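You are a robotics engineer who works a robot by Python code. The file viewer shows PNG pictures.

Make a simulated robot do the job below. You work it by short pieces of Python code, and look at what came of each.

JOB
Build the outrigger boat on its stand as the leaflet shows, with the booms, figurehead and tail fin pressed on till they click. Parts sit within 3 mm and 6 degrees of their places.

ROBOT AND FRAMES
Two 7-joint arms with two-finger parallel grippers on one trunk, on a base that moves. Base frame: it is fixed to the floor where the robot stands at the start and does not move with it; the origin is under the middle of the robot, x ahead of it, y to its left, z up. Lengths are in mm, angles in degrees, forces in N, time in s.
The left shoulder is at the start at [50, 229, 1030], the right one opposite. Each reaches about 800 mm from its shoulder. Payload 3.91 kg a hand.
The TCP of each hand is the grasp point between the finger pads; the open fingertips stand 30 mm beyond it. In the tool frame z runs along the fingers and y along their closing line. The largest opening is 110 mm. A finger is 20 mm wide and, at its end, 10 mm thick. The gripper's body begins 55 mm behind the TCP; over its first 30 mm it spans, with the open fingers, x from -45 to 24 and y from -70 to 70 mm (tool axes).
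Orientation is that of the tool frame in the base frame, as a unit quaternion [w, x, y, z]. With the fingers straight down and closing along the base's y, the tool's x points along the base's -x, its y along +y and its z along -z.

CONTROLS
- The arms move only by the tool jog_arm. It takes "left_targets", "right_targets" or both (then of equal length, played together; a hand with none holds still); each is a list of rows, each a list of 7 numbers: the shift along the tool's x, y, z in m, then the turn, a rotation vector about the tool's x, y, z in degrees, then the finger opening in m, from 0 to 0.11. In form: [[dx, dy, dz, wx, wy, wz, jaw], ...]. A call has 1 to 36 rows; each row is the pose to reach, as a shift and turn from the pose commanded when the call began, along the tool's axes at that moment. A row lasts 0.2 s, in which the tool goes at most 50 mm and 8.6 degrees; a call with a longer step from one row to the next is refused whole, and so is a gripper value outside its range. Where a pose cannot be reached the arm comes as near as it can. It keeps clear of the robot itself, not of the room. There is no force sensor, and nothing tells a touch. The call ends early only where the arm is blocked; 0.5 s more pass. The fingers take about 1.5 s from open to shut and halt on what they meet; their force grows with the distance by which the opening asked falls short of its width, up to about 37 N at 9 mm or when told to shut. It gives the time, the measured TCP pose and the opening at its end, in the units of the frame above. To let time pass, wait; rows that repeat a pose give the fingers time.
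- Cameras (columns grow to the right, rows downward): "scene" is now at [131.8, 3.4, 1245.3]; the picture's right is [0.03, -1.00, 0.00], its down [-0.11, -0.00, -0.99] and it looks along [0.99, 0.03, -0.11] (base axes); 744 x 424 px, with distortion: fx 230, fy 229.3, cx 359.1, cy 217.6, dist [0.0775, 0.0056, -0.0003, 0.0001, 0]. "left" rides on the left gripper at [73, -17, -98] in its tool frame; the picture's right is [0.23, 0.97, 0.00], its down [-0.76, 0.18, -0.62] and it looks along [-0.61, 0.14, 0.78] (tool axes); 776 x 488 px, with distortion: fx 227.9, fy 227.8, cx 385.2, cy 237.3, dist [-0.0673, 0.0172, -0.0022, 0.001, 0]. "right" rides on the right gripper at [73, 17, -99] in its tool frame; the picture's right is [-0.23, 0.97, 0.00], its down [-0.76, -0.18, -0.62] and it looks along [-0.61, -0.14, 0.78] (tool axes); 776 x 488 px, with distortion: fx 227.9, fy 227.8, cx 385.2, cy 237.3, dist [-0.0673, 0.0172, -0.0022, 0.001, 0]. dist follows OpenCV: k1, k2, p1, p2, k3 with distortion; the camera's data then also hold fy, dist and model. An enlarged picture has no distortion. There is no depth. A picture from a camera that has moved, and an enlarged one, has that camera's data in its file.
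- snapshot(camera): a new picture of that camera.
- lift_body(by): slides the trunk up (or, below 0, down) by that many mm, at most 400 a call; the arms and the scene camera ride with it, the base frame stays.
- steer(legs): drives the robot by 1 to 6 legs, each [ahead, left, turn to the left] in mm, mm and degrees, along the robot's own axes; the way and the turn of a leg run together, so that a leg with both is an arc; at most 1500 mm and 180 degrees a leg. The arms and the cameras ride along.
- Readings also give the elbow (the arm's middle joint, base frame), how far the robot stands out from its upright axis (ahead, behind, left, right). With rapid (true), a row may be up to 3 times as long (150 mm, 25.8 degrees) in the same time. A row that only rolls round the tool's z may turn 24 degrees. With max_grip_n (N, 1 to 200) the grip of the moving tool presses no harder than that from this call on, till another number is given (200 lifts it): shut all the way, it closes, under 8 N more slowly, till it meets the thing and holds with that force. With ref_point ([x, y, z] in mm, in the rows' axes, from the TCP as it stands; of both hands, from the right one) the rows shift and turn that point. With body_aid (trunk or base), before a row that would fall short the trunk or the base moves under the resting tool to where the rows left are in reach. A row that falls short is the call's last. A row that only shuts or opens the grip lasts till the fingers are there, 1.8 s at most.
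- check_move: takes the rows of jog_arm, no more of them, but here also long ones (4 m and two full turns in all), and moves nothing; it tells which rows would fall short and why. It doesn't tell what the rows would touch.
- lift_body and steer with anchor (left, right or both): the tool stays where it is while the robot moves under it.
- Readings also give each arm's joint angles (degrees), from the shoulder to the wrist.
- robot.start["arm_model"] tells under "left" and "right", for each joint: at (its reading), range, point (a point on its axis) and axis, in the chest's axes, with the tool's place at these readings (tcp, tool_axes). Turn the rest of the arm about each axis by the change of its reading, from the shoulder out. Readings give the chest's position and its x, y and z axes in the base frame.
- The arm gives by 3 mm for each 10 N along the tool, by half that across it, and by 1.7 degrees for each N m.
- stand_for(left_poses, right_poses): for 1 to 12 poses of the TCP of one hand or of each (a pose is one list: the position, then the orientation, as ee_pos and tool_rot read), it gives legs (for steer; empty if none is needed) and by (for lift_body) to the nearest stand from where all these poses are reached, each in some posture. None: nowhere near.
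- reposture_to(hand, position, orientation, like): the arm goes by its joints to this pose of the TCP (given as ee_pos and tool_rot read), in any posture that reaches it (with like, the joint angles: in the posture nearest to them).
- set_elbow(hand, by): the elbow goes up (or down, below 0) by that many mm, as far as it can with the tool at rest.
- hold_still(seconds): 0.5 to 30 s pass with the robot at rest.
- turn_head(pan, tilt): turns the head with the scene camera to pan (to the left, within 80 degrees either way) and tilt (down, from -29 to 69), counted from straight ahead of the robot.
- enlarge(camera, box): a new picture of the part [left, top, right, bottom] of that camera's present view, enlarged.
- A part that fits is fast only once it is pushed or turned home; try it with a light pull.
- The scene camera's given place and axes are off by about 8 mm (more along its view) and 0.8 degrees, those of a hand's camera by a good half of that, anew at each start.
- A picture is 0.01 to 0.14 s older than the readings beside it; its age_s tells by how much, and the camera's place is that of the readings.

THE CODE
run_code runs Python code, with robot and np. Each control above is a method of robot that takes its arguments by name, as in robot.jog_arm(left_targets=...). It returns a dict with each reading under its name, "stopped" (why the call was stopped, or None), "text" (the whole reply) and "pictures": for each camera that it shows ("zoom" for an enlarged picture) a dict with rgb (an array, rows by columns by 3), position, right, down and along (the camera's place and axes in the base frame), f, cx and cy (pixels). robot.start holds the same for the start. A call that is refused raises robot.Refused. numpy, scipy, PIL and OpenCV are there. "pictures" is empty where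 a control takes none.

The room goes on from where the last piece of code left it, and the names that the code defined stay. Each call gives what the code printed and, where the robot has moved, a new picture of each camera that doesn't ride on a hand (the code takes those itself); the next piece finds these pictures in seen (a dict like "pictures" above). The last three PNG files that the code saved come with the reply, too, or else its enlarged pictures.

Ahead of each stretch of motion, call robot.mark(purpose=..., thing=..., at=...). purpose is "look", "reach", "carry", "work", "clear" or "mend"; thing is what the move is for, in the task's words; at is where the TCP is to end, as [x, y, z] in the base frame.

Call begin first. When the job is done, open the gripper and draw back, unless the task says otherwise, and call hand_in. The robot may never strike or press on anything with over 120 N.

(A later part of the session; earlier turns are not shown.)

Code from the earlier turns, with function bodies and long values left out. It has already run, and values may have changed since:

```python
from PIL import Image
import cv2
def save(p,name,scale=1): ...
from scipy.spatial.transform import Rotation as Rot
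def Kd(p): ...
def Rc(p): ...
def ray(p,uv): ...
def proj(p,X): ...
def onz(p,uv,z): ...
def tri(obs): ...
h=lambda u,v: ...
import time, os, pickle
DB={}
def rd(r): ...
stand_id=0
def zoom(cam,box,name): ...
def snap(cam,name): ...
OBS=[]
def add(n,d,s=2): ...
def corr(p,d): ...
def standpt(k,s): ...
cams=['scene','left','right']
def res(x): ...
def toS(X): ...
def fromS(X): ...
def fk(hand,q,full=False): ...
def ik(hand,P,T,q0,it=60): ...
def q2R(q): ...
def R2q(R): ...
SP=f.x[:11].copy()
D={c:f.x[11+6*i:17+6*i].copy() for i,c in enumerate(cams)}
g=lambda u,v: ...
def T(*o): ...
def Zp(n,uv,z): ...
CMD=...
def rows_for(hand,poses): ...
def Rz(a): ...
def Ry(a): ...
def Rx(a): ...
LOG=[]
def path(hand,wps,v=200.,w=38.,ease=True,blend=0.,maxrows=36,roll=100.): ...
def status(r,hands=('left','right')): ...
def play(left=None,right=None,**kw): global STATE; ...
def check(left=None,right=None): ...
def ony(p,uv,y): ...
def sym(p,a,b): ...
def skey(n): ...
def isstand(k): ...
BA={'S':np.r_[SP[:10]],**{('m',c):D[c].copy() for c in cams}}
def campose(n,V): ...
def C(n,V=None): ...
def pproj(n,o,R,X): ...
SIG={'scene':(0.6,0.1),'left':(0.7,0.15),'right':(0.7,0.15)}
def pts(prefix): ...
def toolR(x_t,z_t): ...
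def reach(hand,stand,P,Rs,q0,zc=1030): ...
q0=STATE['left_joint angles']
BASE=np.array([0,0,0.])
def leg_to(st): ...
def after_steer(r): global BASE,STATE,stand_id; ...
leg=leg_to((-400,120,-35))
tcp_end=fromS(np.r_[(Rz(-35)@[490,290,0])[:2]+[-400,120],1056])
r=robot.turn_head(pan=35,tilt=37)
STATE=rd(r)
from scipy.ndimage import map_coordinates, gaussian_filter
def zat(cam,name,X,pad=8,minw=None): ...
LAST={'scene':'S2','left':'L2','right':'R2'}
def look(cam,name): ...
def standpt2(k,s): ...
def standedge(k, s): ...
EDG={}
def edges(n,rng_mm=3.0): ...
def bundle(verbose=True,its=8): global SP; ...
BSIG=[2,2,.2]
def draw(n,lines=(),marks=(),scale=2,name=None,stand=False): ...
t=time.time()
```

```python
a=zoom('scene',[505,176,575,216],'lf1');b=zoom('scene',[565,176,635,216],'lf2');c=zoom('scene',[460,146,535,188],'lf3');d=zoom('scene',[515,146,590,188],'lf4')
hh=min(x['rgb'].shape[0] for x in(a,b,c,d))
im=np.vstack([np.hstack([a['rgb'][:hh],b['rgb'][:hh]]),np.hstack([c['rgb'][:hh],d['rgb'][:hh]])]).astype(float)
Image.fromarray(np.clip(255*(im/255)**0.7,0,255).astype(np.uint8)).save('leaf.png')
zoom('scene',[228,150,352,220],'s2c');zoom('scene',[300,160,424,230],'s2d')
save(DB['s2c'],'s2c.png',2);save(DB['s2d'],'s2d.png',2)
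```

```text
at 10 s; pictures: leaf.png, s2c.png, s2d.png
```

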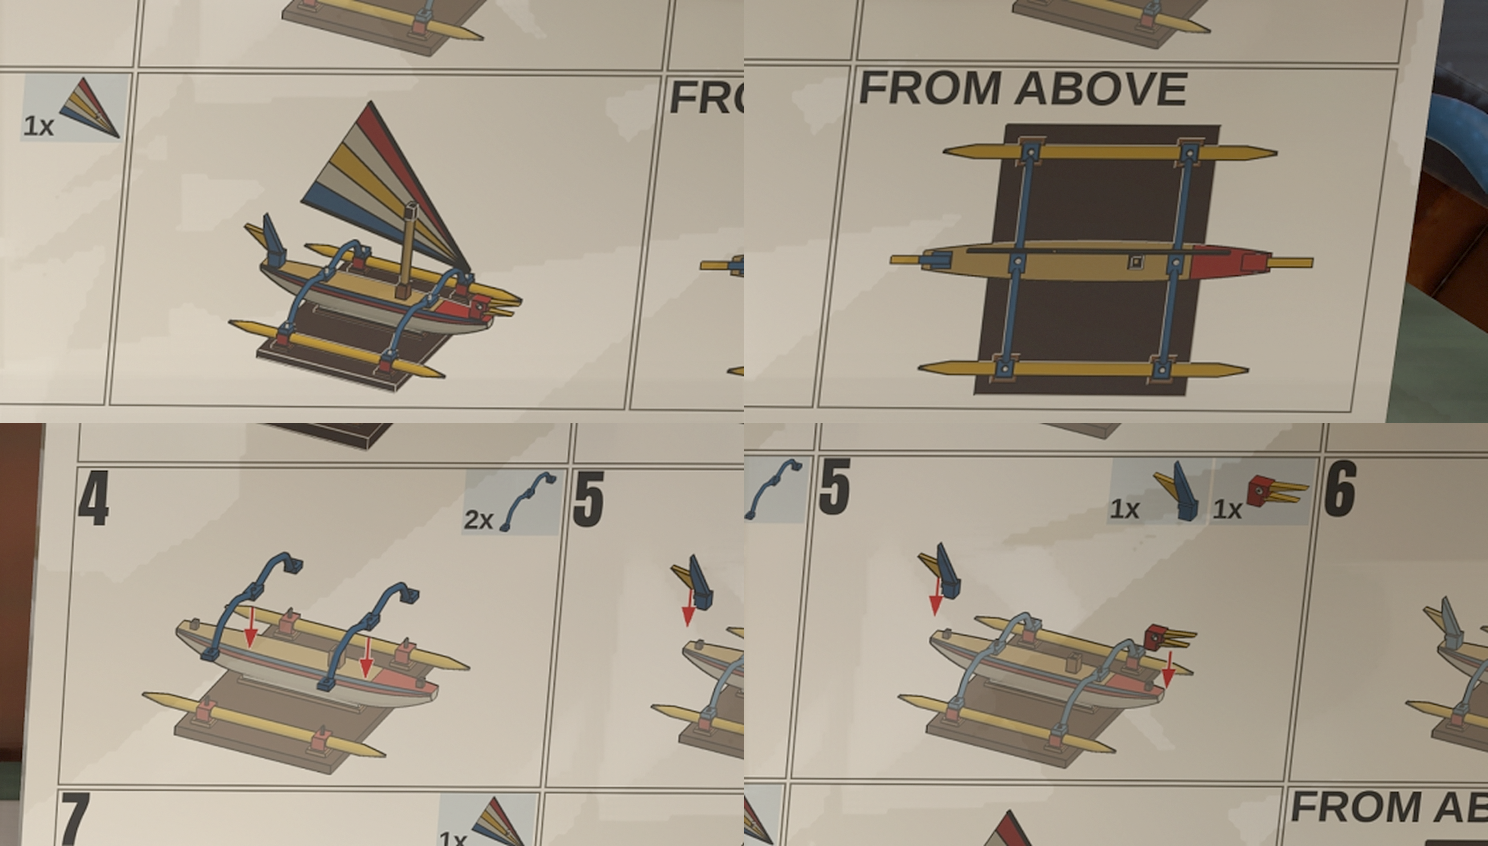

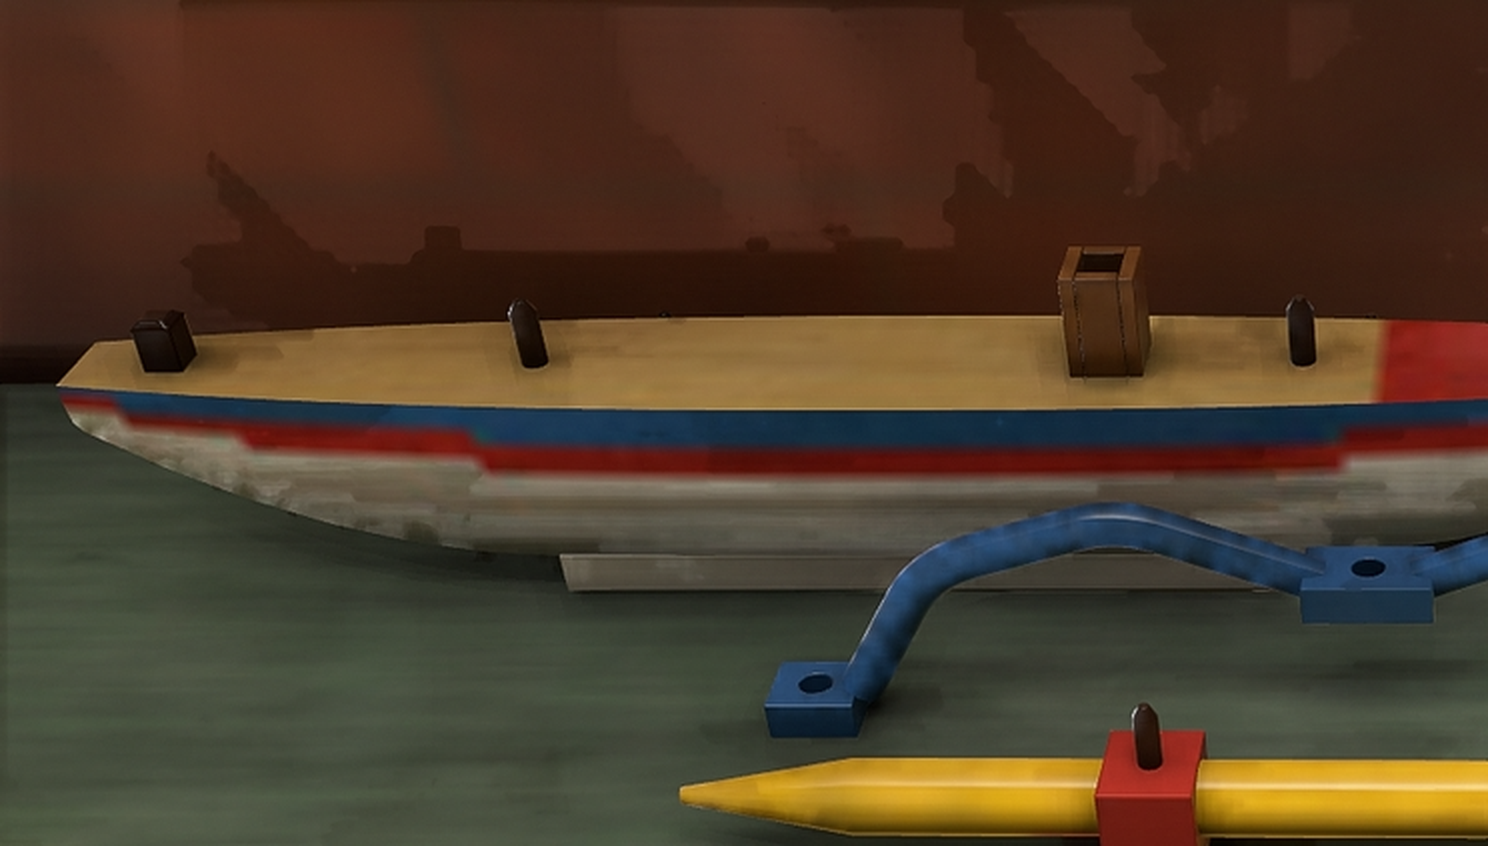

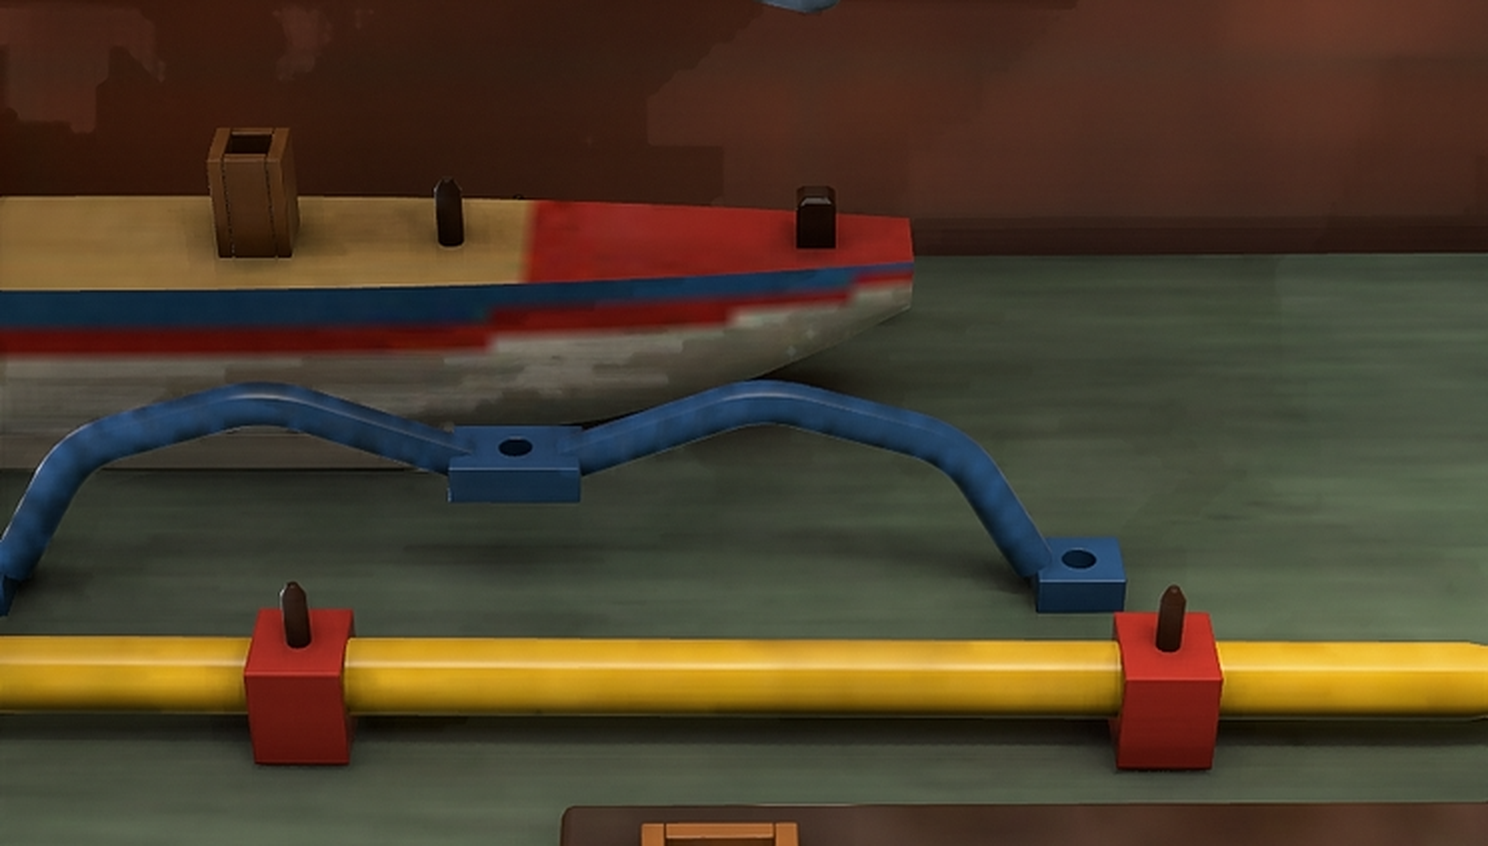

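```python
add('s2c',{'h.pegA':(521,299),'h.pegF':(1300,295),'h.keel_nl':(569,592),'b1.holeL':(816,684),'b1.holeC':(1368,567),'f1.pegL':(1143,704),'f1.tipL':(681,795),'f1.Lt':(1095,798),'h.sock_b_nl':(1071,377),'h.sock_t_nl':(1058,280),'h.sock_t_nr':(1134,280),'h.sock_t_fr':(1142,246),'h.sock_t_fl':(1069,246),'h.stern_n':(57,386),'f2.pegL':(665,311),'f2.pegR':(1370,315)})
add('s2d',{'h.pegF':(447,177),'b1.holeC':(515,446),'b1.holeR':(1079,559),'f1.pegL':(292,582),'f1.pegR':(1173,586),'f1.Lt':(245,676),'f1.Lb':(256,764),'h.bow_n':(914,262),'h.bow_f':(909,218),'f1.Rt_nr':(1223,680),'f1.Rb_nr':(1211,769),'b1.C_nl':(448,469),'b1.C_nr':(579,469),'b1.C_fr':(580,426),'b1.R_nr':(1126,580),'b1.R_fr':(1117,538),'b1.R_b_nr':(1123,611),'h.bowpeg':(816,192)})
add('r0b',{'h.sock_t_nl':(866,728),'h.sock_t_nr':(796,740),'h.sock_t_fr':(777,773),'h.sock_t_fl':(845,761)})
zoom('left',[420,0,660,160],'l2c');save(DB['l2c'],'l2c.png',2)
zoom('right',[590,60,776,200],'r2c');save(DB['r2c'],'r2c.png',2)
for uv in[(560,361),(700,320),(1100,215),(1150,205)]: print('wall foot',Zp('S1',uv,0))
print('table back',Zp('s2d',(1200,255),801))
```

```text
wall foot [374.13 182.4    0.  ]
wall foot [ 456.32 -308.7     0.  ]
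wall foot [  616.24 -1937.13     0.  ]
wall foot [  615.03 -2133.4      0.  ]
table back [453.51 -46.48 801.  ]
at 10 s; pictures: l2c.png, r2c.png
```

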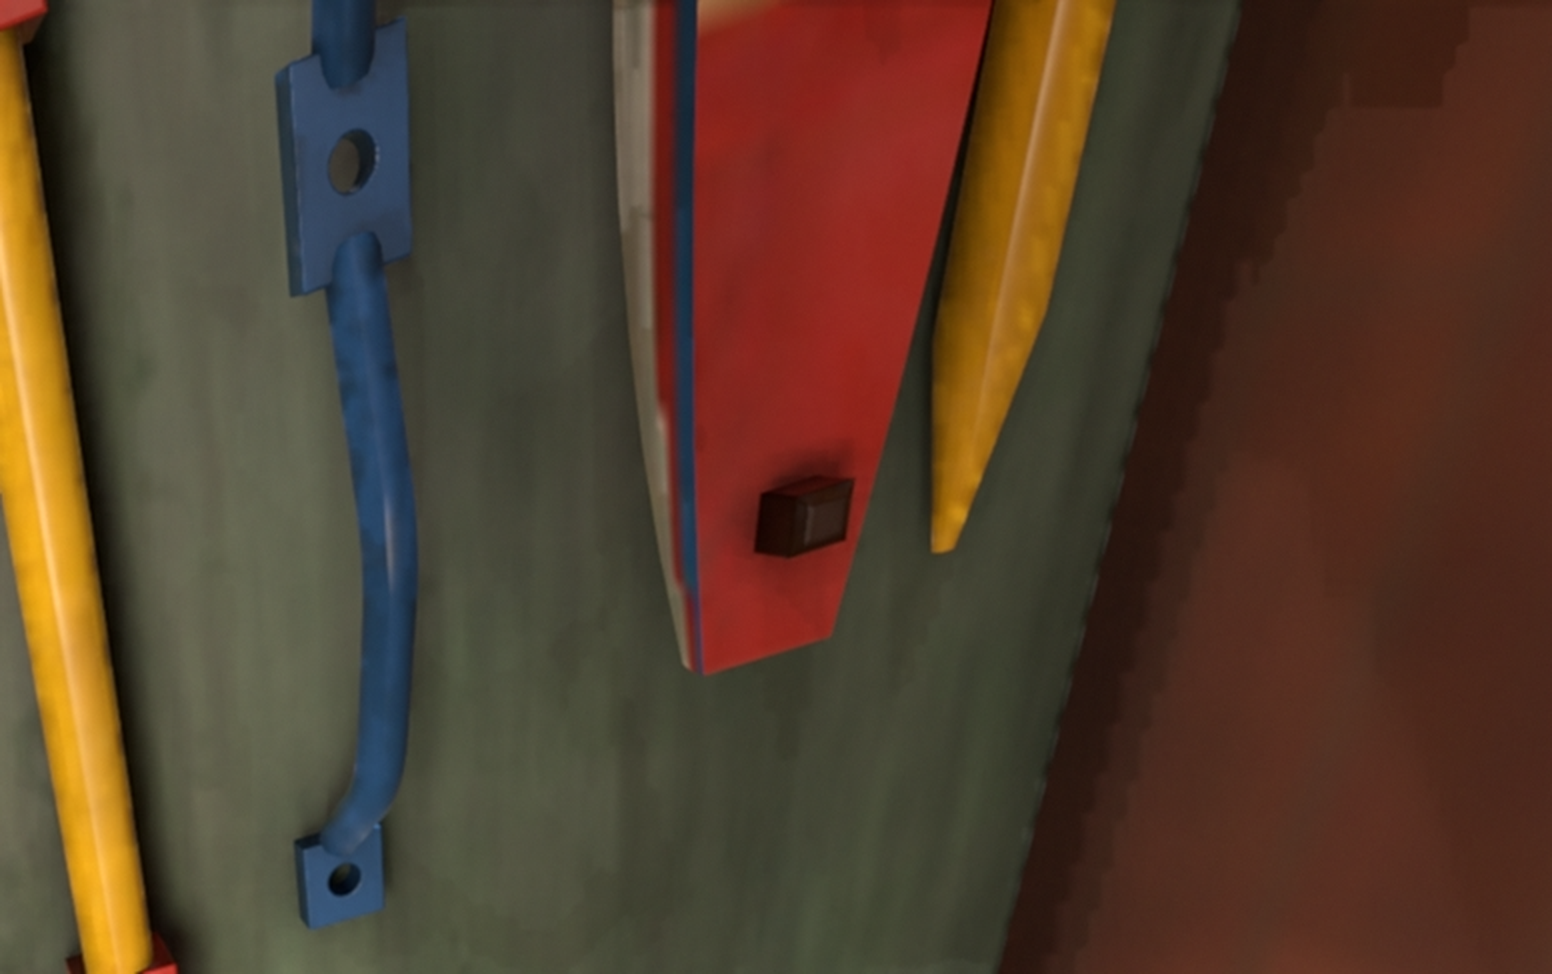

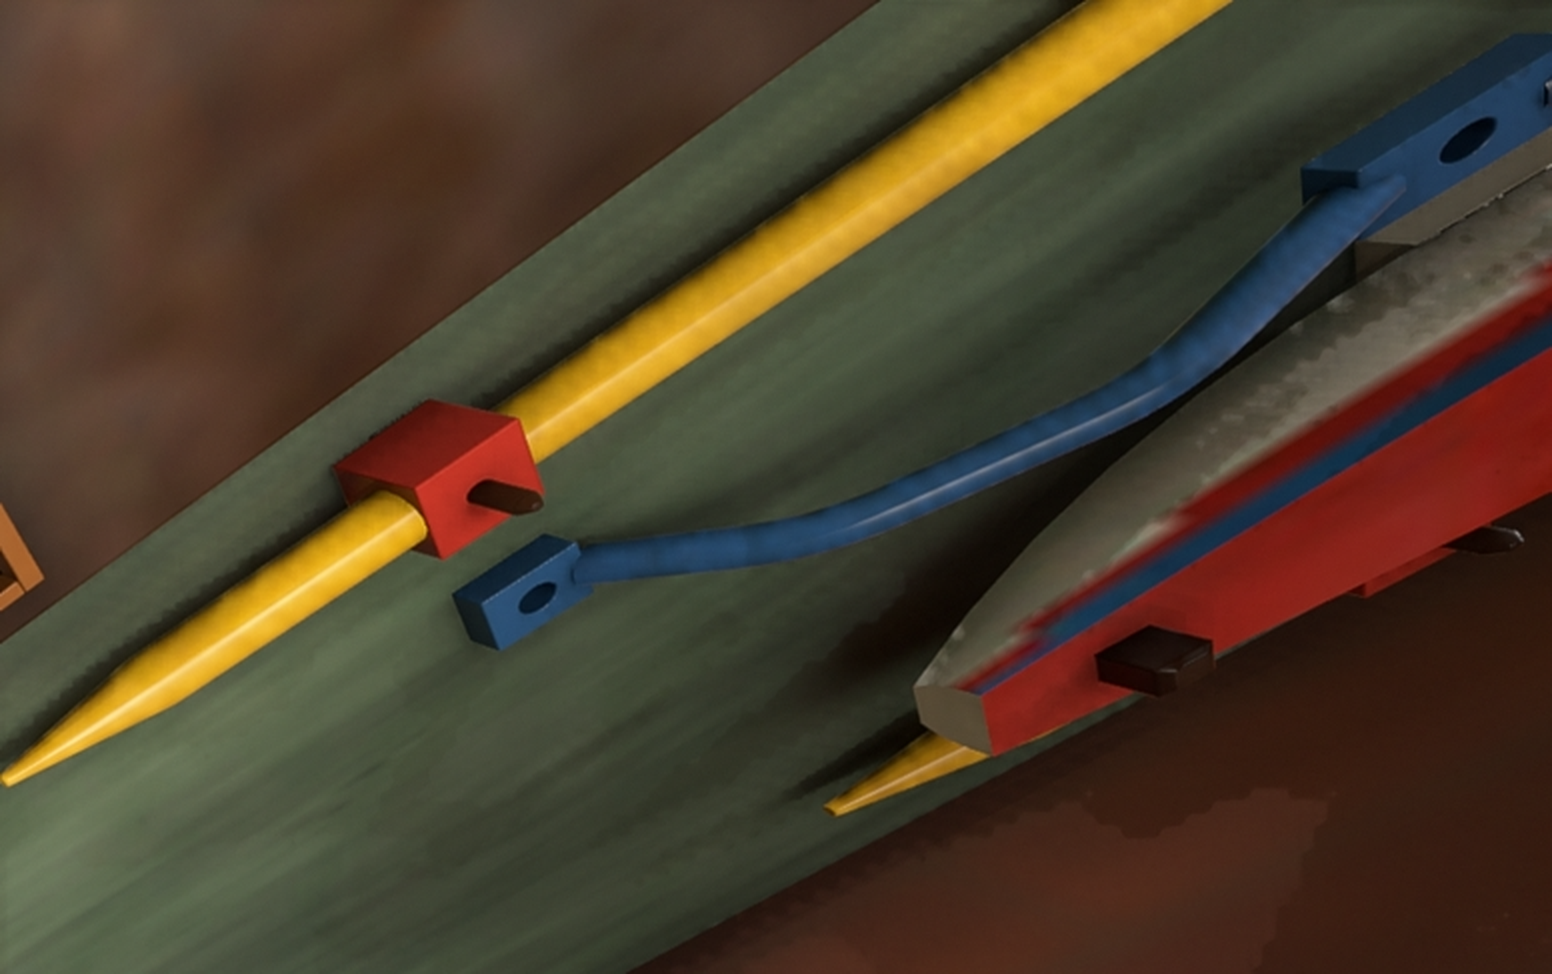

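```python
add('l2c',{'b1.holeC':(356,161),'b1.holeR':(345,879),'b1.C_nl':(289,64),'b1.C_nr':(303,296),'b1.C_fr':(411,256),'b1.R_nr':(309,928),'b1.R_fr':(384,907),'h.bow_n':(705,675),'h.bow_f':(831,637),'h.bowpeg':(826,522),'f2.tipR':(944,551)})
add('r2c',{'f1.pegR':(538,505),'f1.Rt_nr':(416,487),'f1.Rb_nr':(334,467),'b1.holeR':(538,598),'b1.holeC':(1467,139),'b1.R_nr':(482,604),'b1.R_fr':(499,650),'b1.R_b_nr':(453,596),'b1.C_nr':(1357,173),'h.bow_n':(982,696),'h.bow_f':(994,755),'h.bowpeg':(1193,670),'f2.tipR':(831,810),'f2.pegR':(1523,539),'f1.tipR':(5,782)})
add('s0b',{'f2.tipR':(1256,288)});add('s1b',{'f2.tipR':(1353,126)});add('s1d',{'h.stern_n':(109,167)})
bundle(0);pts('')
im=DB['S1']['rgb'][90:220,60:640].astype(float)
Image.fromarray(np.clip(255*(im/255)**0.55,0,255).astype(np.uint8)).resize((1450,325),Image.BICUBIC).save('o.png')
```

```text
med res 0.3 stand [805.85 278.53 822.42  13.2  139.82  99.75  37.14  33.13  43.18 210.66   4.83] +- [1.31 1.15 1.38 0.11 0.31 0.22]
  bad l0a [('NR.nl', np.float64(2.0))] 0/8 edges
  bad l1a [('C.nl', np.float64(2.4))] 0/16 edges
  bad s0b [('b1.holeR', np.float64(2.0))] 0/0 edges
b1.C_fr [286.98 133.18 843.21]
b1.C_nl [267.7  164.86 843.01]
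b1.C_nr [267.63 133.1  842.96]
b1.R_b_nr [268.1   -1.35 800.14]
b1.R_fr [287.04  -1.28 808.98]
b1.R_nr [267.41  -1.14 809.52]
b1.holeC [278.01 149.15 842.84]
b1.holeL [277.78 288.85 809.62]
b1.holeR [277.22   9.51 809.29]
f1.Lb [205.93 207.23 801.77]
f1.Lt [205.08 207.1  827.75]
f1.Rb_nr [202.46 -13.74 801.88]
f1.Rt_nr [201.6  -13.69 827.94]
f1.pegL [217.88 196.54 844.19]
f1.pegR [215.78  -2.86 843.7 ]
f1.tipL [218.98 306.11 818.62]
f1.tipR [ 213.23 -112.71  818.52]
f2.pegR [407.86 155.86 844.66]
f2.tipR [408.16  46.02 818.23]
h.bow_f [360.45  49.27 861.86]
h.bow_n [336.73  49.41 861.78]
h.bowpeg [348.36  74.12 875.63]
h.keel_nl [334.27 368.56 801.68]
h.pegA [346.79 367.22 880.8 ]
h.pegF [347.74 168.82 880.34]
h.sock_b_nl [342.12 228.37 861.46]
h.sock_t_fl [359.72 228.28 889.14]
h.sock_t_fr [355.32 208.89 890.87]
h.sock_t_nl [340.49 228.35 888.91]
h.sock_t_nr [335.69 208.53 890.82]
h.stern_n [337.29 487.35 862.2 ]
at 10 s; pictures: o.png
```

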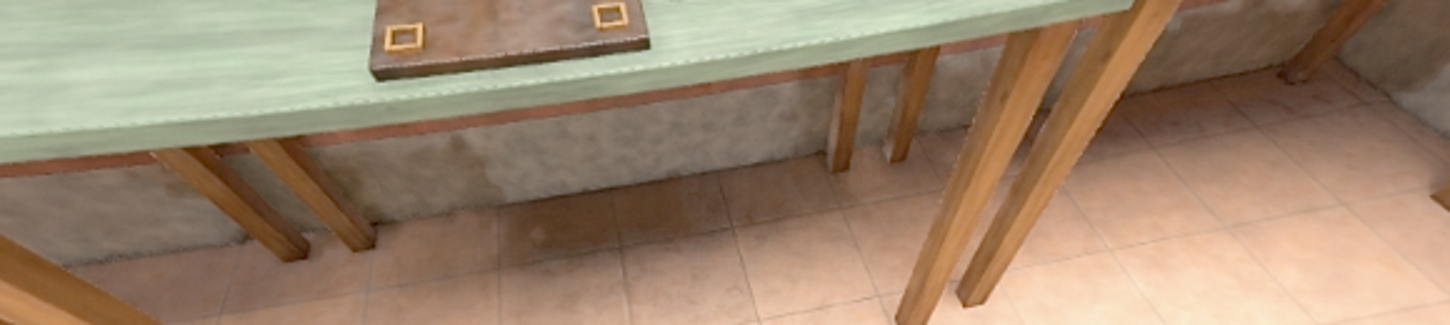

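```python
for x,y in[(400,220),(500,207),(720,171),(1200,87)]: print('wall foot',toS(onz(C('S1'),(60+x/2.5-.5,90+y/2.5-.5),0)))
for uv in[(800,410),(800,316),(560,408),(560,319),(1100,409),(1160,316)]: print('deck',Zp('s2c',uv,861.8))
for n in['L0','L1','L2','R0','R2']:
    p=DB[n];hd=p['cam'];R=q2R(p['state'][hd+'_tool_rot']);print(n,R.T@(p['position']-p['state'][hd+'_ee_pos']),np.degrees(Rot.from_matrix(R.T@Rc(p)).as_rotvec()))
for s,c in LOG:
    for hd in c:
        P,T_=fk(hd,s[hd+'_joint angles']);Q=np.array(s['chest axes']).T
        print(hd,'read-cmd',np.array(s[hd+'_ee_pos'])-c[hd][0],'fk-cmd',Q@P+s['chest position']-c[hd][0])
zoom('left',[270,150,530,300],'l2f');save(DB['l2f'],'l2f.png',1.5)
```

```text
wall foot [479.56 556.61   0.  ]
wall foot [472.64 307.87   0.  ]
wall foot [ 475.44 -298.06    0.  ]
wall foot [  455.31 -1753.14     0.  ]
deck [323.5  294.02 861.8 ]
deck [375.3  305.38 861.8 ]
deck [325.12 355.03 861.8 ]
deck [374.22 369.17 861.8 ]
deck [323.3  218.37 861.8 ]
deck [374.31 209.18 861.8 ]
L0 [ 73.26 -17.74 -96.56] [-32.6  -25.74  73.62]
L1 [ 72.15 -18.88 -99.61] [-32.67 -25.66  73.63]
L2 [ 72.3  -17.21 -97.99] [-32.57 -25.7   73.77]
R0 [ 71.74  17.76 -99.4 ] [-27.48 -34.46  98.77]
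R2 [ 72.45  17.56 -97.6 ] [-27.45 -34.63  98.85]
left read-cmd [ 1.5  1.2 -0.1] fk-cmd [1.94 1.17 0.32]
right read-cmd [-0.3 -0.1 -0.9] fk-cmd [ 0.41 -0.12  0.79]
left read-cmd [ 2.2  -1.18  0.5 ] fk-cmd [ 1.8  -0.5  -0.02]
right read-cmd [ 1.73 -0.36  0.5 ] fk-cmd [ 1.34 -0.74  0.47]
at 10 s; pictures: l2f.png
```

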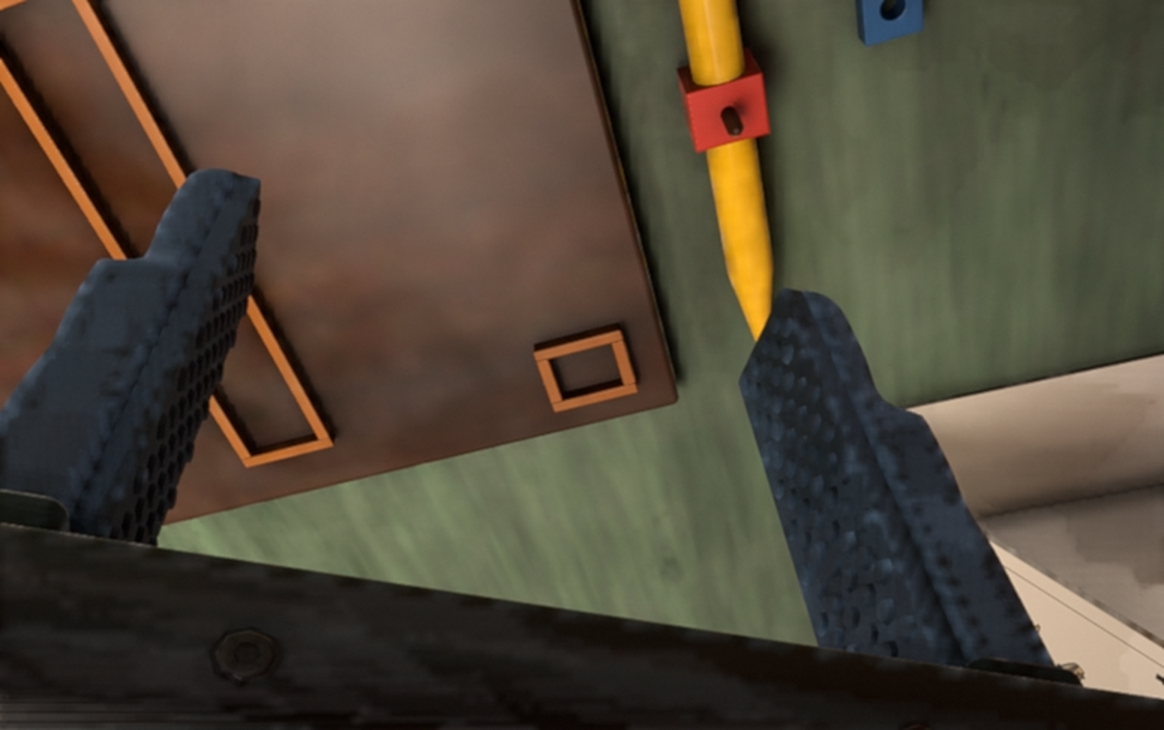

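```python
NOM={'left':(np.array([72.7,-17.5,-98.4]),Rot.from_rotvec(np.radians([-32.61,-25.70,73.67])).as_matrix()),'right':(np.array([72.7,17.5,-98.4]),Rot.from_rotvec(np.radians([-27.46,-34.55,98.81])).as_matrix())}
def tcp_of(n):
    """TCP pose in the stand frame, from the fitted hand camera"""
    hd=DB[n]['cam'];o,R=campose(n,BA);d=BA[('m',hd)]
    R0=R@Rot.from_rotvec(np.radians(d[3:])).as_matrix().T;o0=o-R0@d[:3]
    Rt=R0@NOM[hd][1].T;P=o0-Rt@NOM[hd][0]
    return toS(P),Rz(-SP[3])@Rt
def finger_lines(P,R,op):
    L=[]
    for s in(-1,1):
        y=s*op/2; L.append(np.array([[10,y,-20],[10,y,30],[-10,y,30],[-10,y,-20]])@R.T+P)
    return L
def W2C(P,R=None):
    """stand frame -> the readings' frame"""
    X=fromS(P);b=BA.get(('b',stand_id),np.zeros(3));c=np.r_[BASE[:2],0];Q=Rz(b[2])
    X=Q.T@(X-c-[b[0],b[1],0])+c
    return X if R is None else (X,Q.T@Rz(SP[3])@R)
def C2W(P,R):
    b=BA.get(('b',stand_id),np.zeros(3));c=np.r_[BASE[:2],0];Q=Rz(b[2])
    return toS(Q@(P-c)+c+[b[0],b[1],0]),Rz(-SP[3])@Q@R
def wp(P,R,j): return (*W2C(np.array(P,float),R),j/1000)
def cmdS(hd): return C2W(CMD[hd][0],CMD[hd][1])
def rv(R): return np.degrees(Rot.from_matrix(R).as_rotvec())
def resync(hd,n,g=1.0):
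    P,R=tcp_of(n);Pc,Rc_=cmdS(hd);print(hd,'seen',P,'minus cmd',P-Pc,rv(R@Rc_.T))
    if g:
        X,Q=W2C(Pc+g*(P-Pc),Rot.from_rotvec(np.radians(g*rv(R@Rc_.T))).as_matrix()@Rc_);CMD[hd][0]=X;CMD[hd][1]=Q
resync('left','L2');resync('right','R2')
draw('l2f',lines=finger_lines(*tcp_of('l2f'),80.3),scale=1.5)
RV=toolR([0,1,0],[0,0,-1])
ps=path('left',[wp([349,266,950],RV,68)]);check(left=ps)
check(left=path('left',[wp([349,266,950],RV,68),wp([349,266,864],RV,68)]))
```

```text
left seen [ 158.44   67.   1055.83] minus cmd [ 2.05 -1.31 -0.17] [0.13 0.01 0.05]
right seen [-127.28 -274.41 1147.39] minus cmd [ 1.99 -0.92 -0.11] [-0.03 -0.01 -0.03]
10 rows: every row is in reach
12 rows: every row is in reach
at 10 s; pictures: scene, l2f_o.png
```

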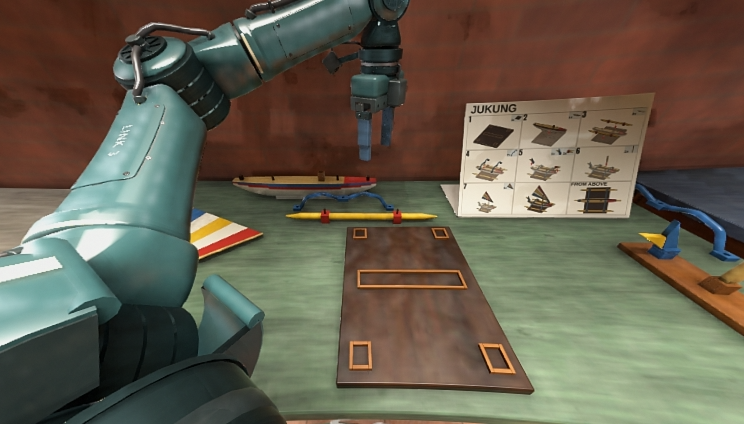

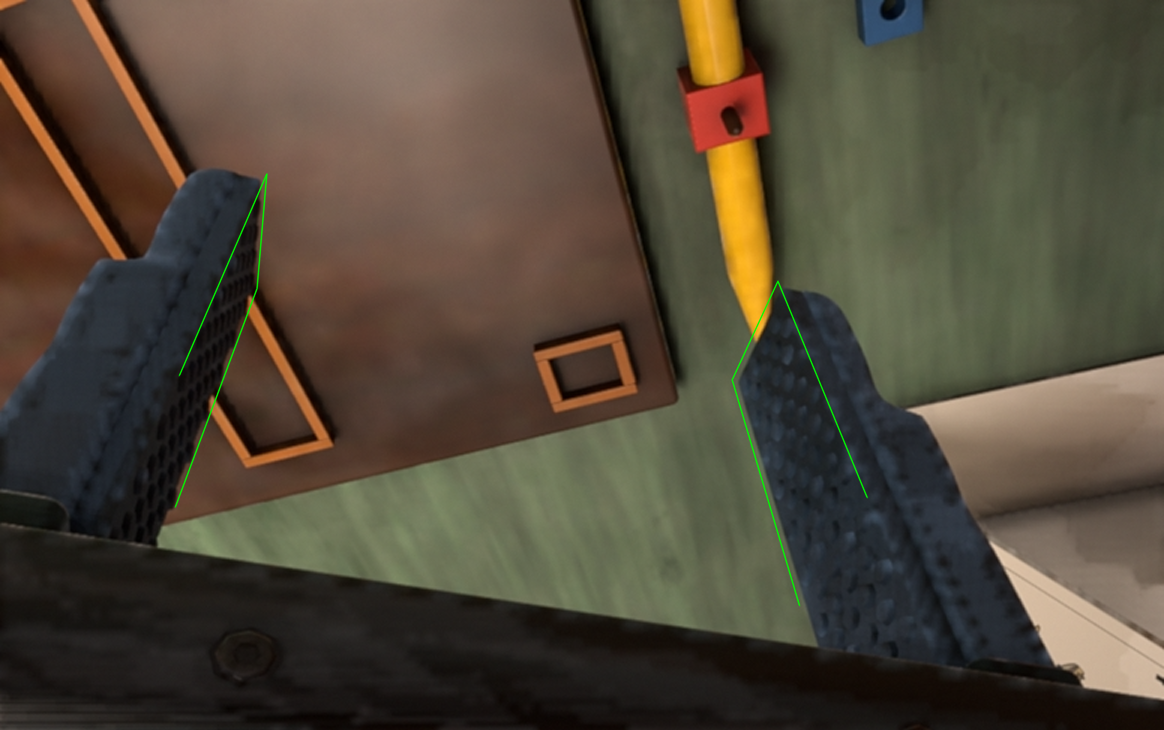

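```python
def mark(purpose,thing,P): robot.mark(purpose=purpose,thing=thing,at=[round(float(x),1) for x in W2C(np.array(P,float))])
mark('reach','hull',[349,266,864])
play(left=path('left',[wp([340,258,965],RV,68),wp([349,266,915],RV,68)],blend=40))
look('left','L3');look('scene','S3')
save(DB['L3'],'L3.png',2)
zat('scene','s3a',[[349,266,800],[349,266,980]]);save(DB['s3a'],'s3a.png',1.5)
```

```text
t=12.7 stopped=None
 left: S=[349.31 265.12 912.8 ] err(S)=[-0.94 -0.   -2.2 ] rot=[-0.16 -0.02  0.21] open=68.5 q=[103.3, 52.9, -103.0, 38.2, 96.9, -94.7, -69.9] elbow=[  60.79  349.63 1074.6 ]
 chest=[380.9, 295.7, 1032.4] base=[380.4, 298.1, -22.3]
["left joints allow a turn about the tool's z of: [100.0, -240.0]"]
at 13 s; pictures: scene, L3.png, s3a.png
```

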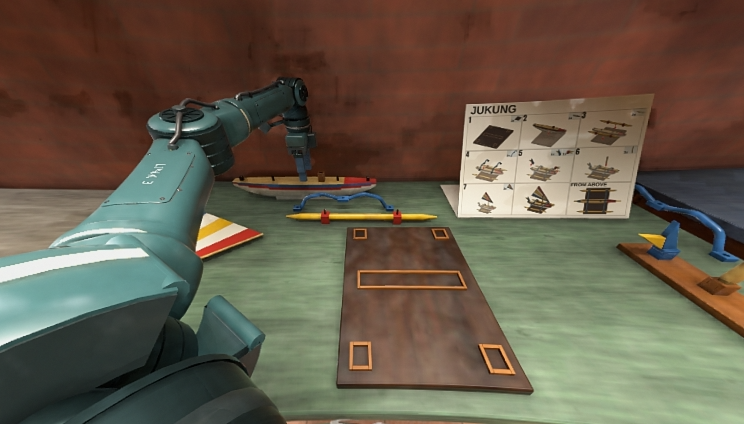

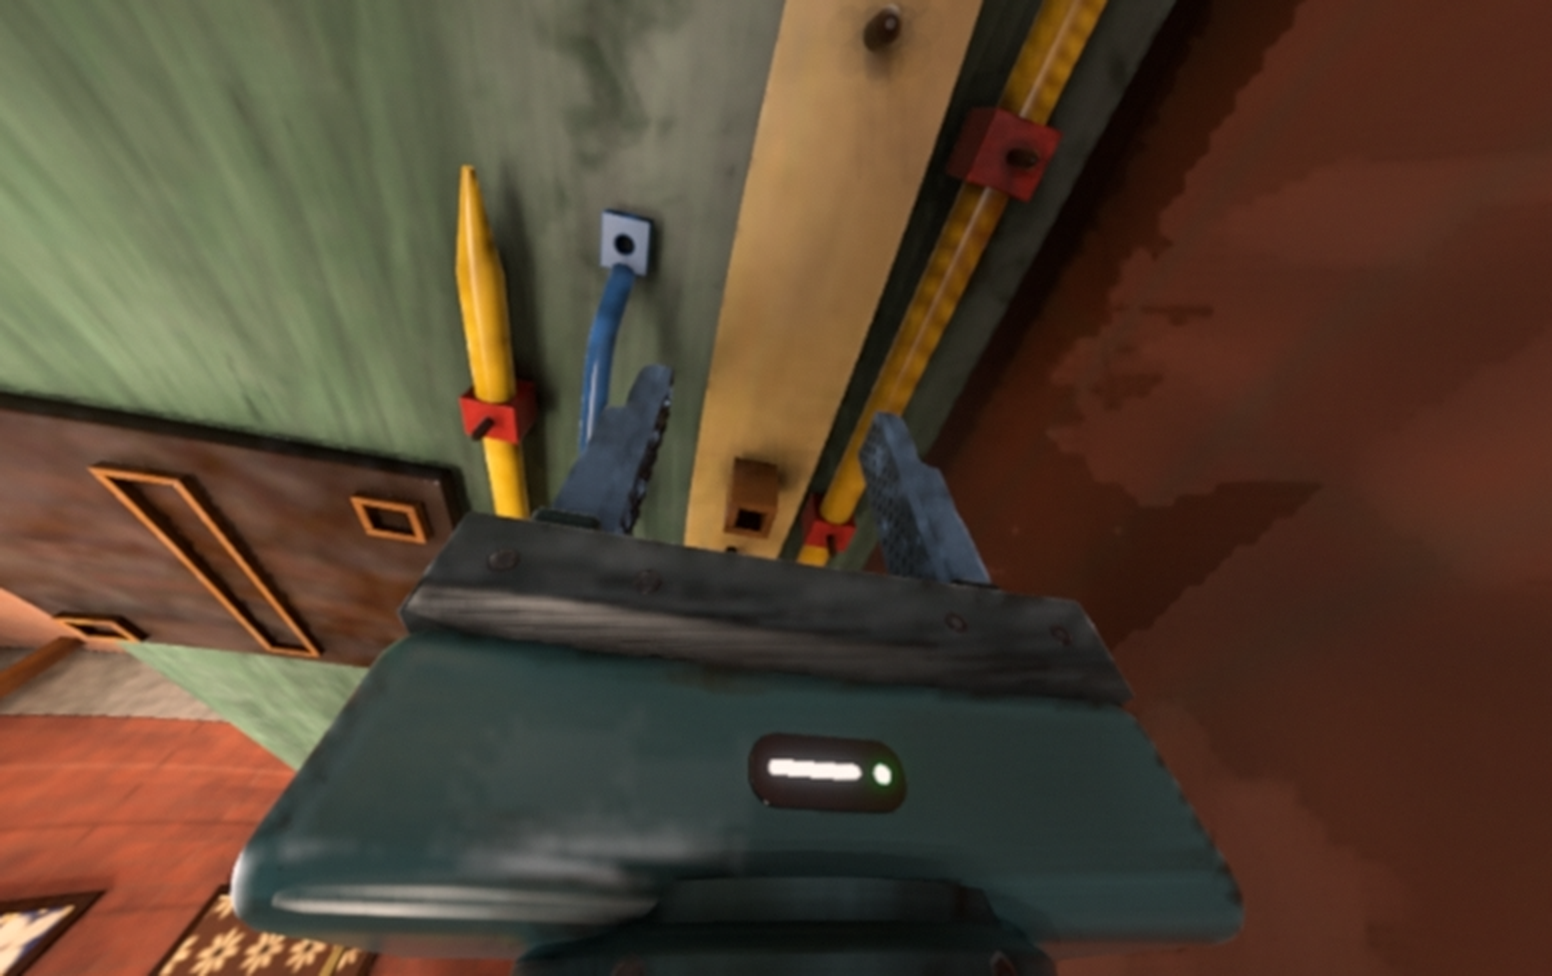

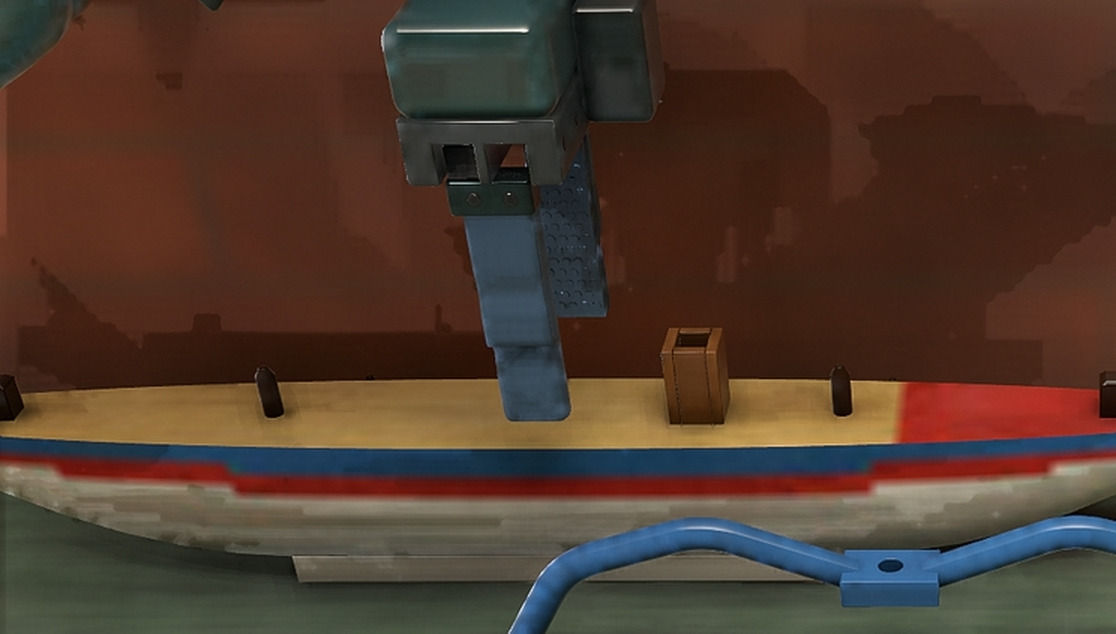

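```python
zat('left','l3a',[[0,105,822],[160,120,822],[0,-105,822]]);zat('scene','s3b',[[-25,-110,822],[-25,110,822],[160,120,822],[160,-120,822]])
print(edges('l3a'),edges('s3b'))
zoom('left',[400,0,590,120],'l3b');zoom('left',[320,205,450,290],'l3c');zoom('left',[200,70,370,230],'l3d')
for n in['l3b','l3c','l3d']:save(DB[n],n+'.png',1.5)
```

```text
10 12
at 13 s; pictures: l3b.png, l3c.png, l3d.png
```

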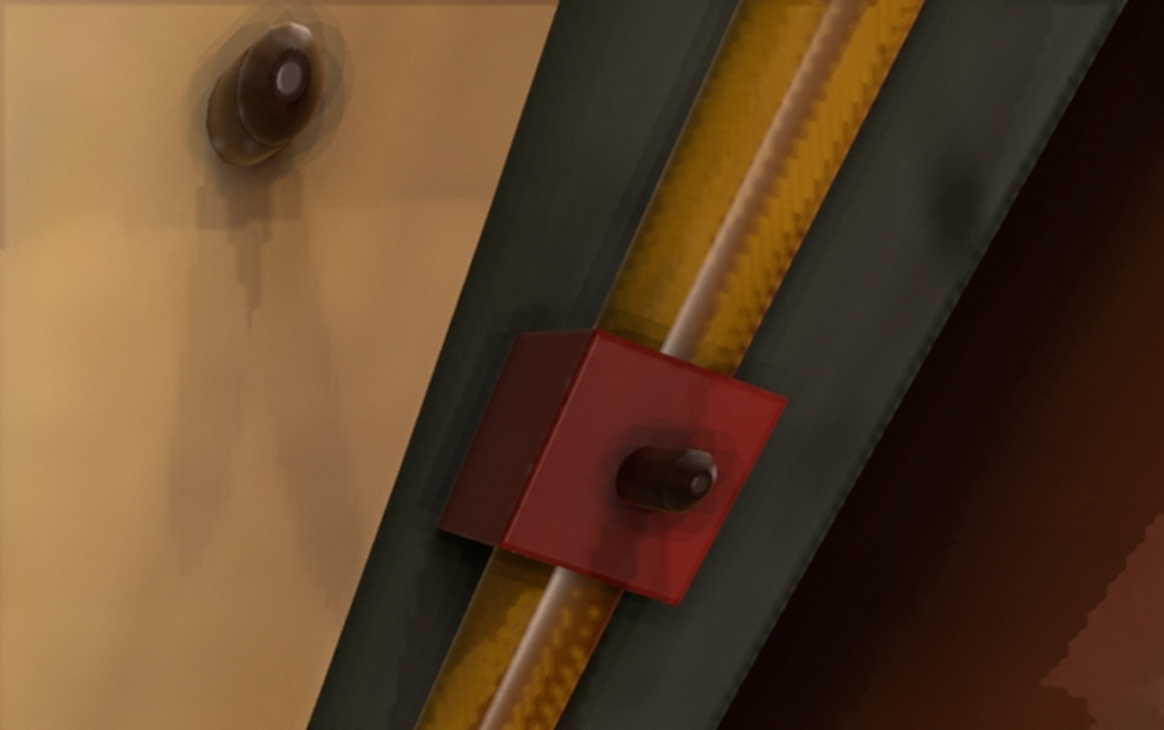

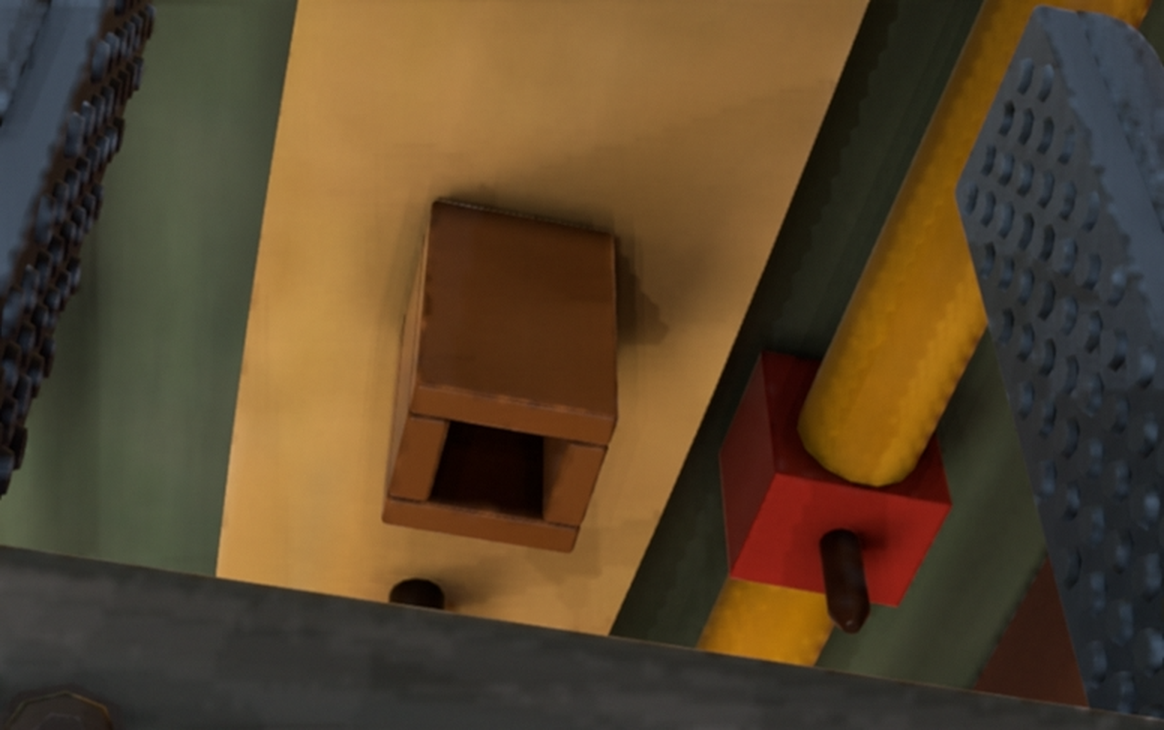

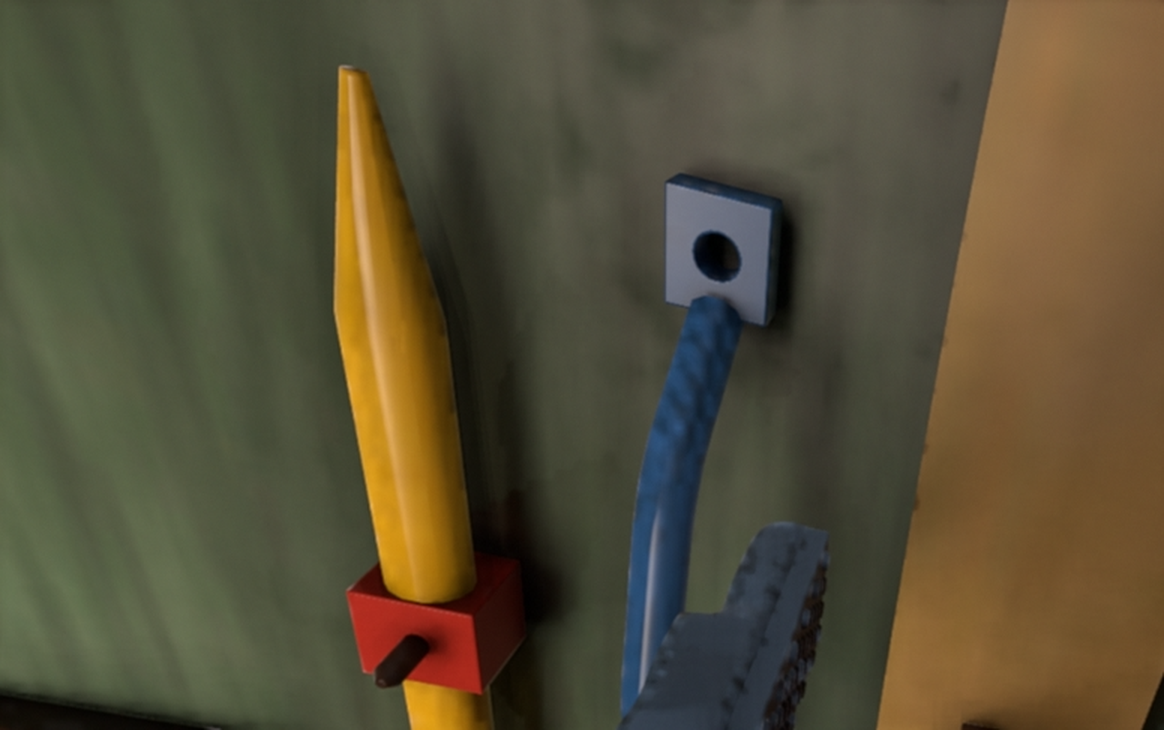

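```python
add('l3b',{'h.pegA':(289,79),'f2.pegL':(700,484)},1.5)
add('l3c',{'h.sock_b_nl':(434,200),'h.sock_t_nl':(416,384),'h.sock_t_fl':(616,418),'h.sock_t_fr':(573,552),'h.sock_t_nr':(383,521),'f2.pegR':(851,626)},1.5)
add('l3d',{'f1.tipL':(352,68),'f1.pegL':(381,683),'f1.Lt':(347,592),'b1.holeL':(716,256)},1.5)
OBS[:]=[o for o in OBS if not(o[0]=='r0b' and o[1] in('h.sock_t_nr','h.sock_t_fr'))]
bundle(1);pts('h');pts('f');pts('b1.hole')
def Zq(n,uv,z,s=1.5): return toS(onz(C(n),np.array(uv)/s-.5,z))
for uv in[(598,329),(788,399),(679,605),(500,546)]: print('f2 L top',Zq('l3b',uv,827.8))
for uv in[(777,473),(952,505),(899,606),(729,576)]: print('f2 R top',Zq('l3c',uv,827.8))
for uv in[(347,592),(472,615),(482,694),(364,673)]: print('f1 L top',Zq('l3d',uv,827.8))
for uv in[(666,181),(772,208),(765,326),(666,302),(693,256),(740,258)]: print('b1 L top',Zq('l3d',uv,809.7))
for n,uv in[('l3b',(560,0)),('l3b',(307,729)),('l3c',(298,0)),('l3c',(869,0)),('l3c',(216,577)),('l3c',(609,634)),('l3d',(1008,0)),('l3d',(877,729))]: print('deck',Zq(n,uv,861.8))
resync('left','L3',0)
```

```text
med res 0.28 stand [806.34 278.89 821.99  13.21 140.02  99.86  37.2   33.16  43.24 210.89   4.84] +- [1.17 1.07 1.3  0.1  0.25 0.18]
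scene [ -2.71  -2.44 -12.8    0.03  -0.47   0.03] +- [0.98 0.95 0.81 0.05 0.08 0.07]
left [ -1.02  -0.91 -10.86  -0.23   0.31   0.16] +- [0.85 0.98 1.03 0.08 0.1  0.1 ]
right [-0.28  1.61  5.58 -0.   -0.38 -0.04] +- [1.03 1.09 1.22 0.11 0.12 0.12]
('b', 1) [-0.72 -0.24  0.07]
  bad l1a [('C.nl', np.float64(2.4))] 0/16 edges
  bad s0b [('b1.holeR', np.float64(2.2))] 0/0 edges
  bad r0b [('h.pegA', np.float64(2.6)), ('h.sock_b_nl', np.float64(2.1))] 0/0 edges
h.bow_f [361.01  49.33 861.51]
h.bow_n [337.25  49.47 861.43]
h.bowpeg [348.9   74.21 875.3 ]
h.keel_nl [335.47 369.44 800.85]
h.pegA [350.81 369.15 879.27]
h.pegF [348.54 169.14 879.88]
h.sock_b_nl [340.99 228.44 861.44]
h.sock_t_fl [359.4  228.34 888.99]
h.sock_t_fr [359.64 209.95 888.82]
h.sock_t_nl [340.84 228.3  888.88]
h.sock_t_nr [340.96 209.71 888.46]
h.stern_n [338.67 488.62 861.5 ]
f1.Lb [206.51 207.63 801.13]
f1.Lt [205.89 207.62 826.99]
f1.Rb_nr [202.85 -13.74 801.36]
f1.Rt_nr [201.95 -13.7  827.47]
f1.pegL [218.93 197.19 843.31]
f1.pegR [216.09  -2.84 843.28]
f1.tipL [220.36 307.   817.64]
f1.tipR [ 213.58 -112.86  818.06]
f2.pegL [415.01 356.01 843.47]
f2.pegR [410.92 156.81 843.43]
f2.tipR [408.84  46.1  817.76]
b1.holeC [278.47 149.37 842.41]
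b1.holeL [278.24 289.42 809.04]
b1.holeR [277.67   9.52 808.82]
f2 L top [402.43 367.19 827.8 ]
f2 L top [428.1 366.7 827.8]
f2 L top [427.81 345.   827.8 ]
f2 L top [401.9  345.44 827.8 ]
f2 R top [398.45 167.93 827.8 ]
f2 R top [424.2  167.41 827.8 ]
f2 R top [423.91 145.71 827.8 ]
f2 R top [397.76 146.35 827.8 ]
f1 L top [206.43 208.3  827.8 ]
f1 L top [232.15 208.4  827.8 ]
f1 L top [231.84 186.42 827.8 ]
f1 L top [206.03 186.5  827.8 ]
b1 L top [269.01 300.41 809.7 ]
b1 L top [288.31 300.44 809.7 ]
b1 L top [288.28 278.93 809.7 ]
b1 L top [268.97 279.01 809.7 ]
b1 L top [274.04 288.69 809.7 ]
b1 L top [282.85 290.41 809.7 ]
deck [374.23 381.77 861.8 ]
deck [376.14 324.85 861.8 ]
deck [324.35 248.74 861.8 ]
deck [376.21 260.82 861.8 ]
deck [325.95 168.06 861.8 ]
deck [373.86 168.55 861.8 ]
deck [325.59 342.   861.8 ]
deck [324.4  223.58 861.8 ]
left seen [347.97 265.62 912.61] minus cmd [-0.84 -0.04 -2.39] [-0.16  0.01  0.03]
at 13 s; pictures: none, as the robot has not moved
```

```python
def grip(hd,j,n=1): return [(CMD[hd][0].copy(),CMD[hd][1].copy(),j/1000)]*n
def then_grip(ps,j,n=1): return ps+[(ps[-1][0],ps[-1][1],j/1000)]*n
Rg=Rz(-0.25)@RV
ps=path('left',[wp([350.9,268.5,866],Rg,66)],v=100)
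play(left=then_grip(ps,38))
look('left','L4');look('scene','S4')
zat('scene','s4a',[[349,166,800],[349,366,900]]);save(DB['s4a'],'s4a.png',1.5);save(DB['L4'],'L4.png',1.5)
```

```text
t=14.8 stopped=None
 left: S=[352.4 268.4 864.8] err(S)=[ 0.57  0.73 -1.2 ] rot=[-0.14 -0.18 -0.14] open=51.4 q=[97.2, 53.7, -101.5, 38.7, 97.3, -89.7, -70.5] elbow=[  64.38  352.42 1055.6 ]
 chest=[380.8, 295.7, 1032.4] base=[380.4, 298.1, -22.3]
["left joints allow a turn about the tool's z of: [100.0, -240.0]"]
at 15 s; pictures: scene, s4a.png, L4.png
```

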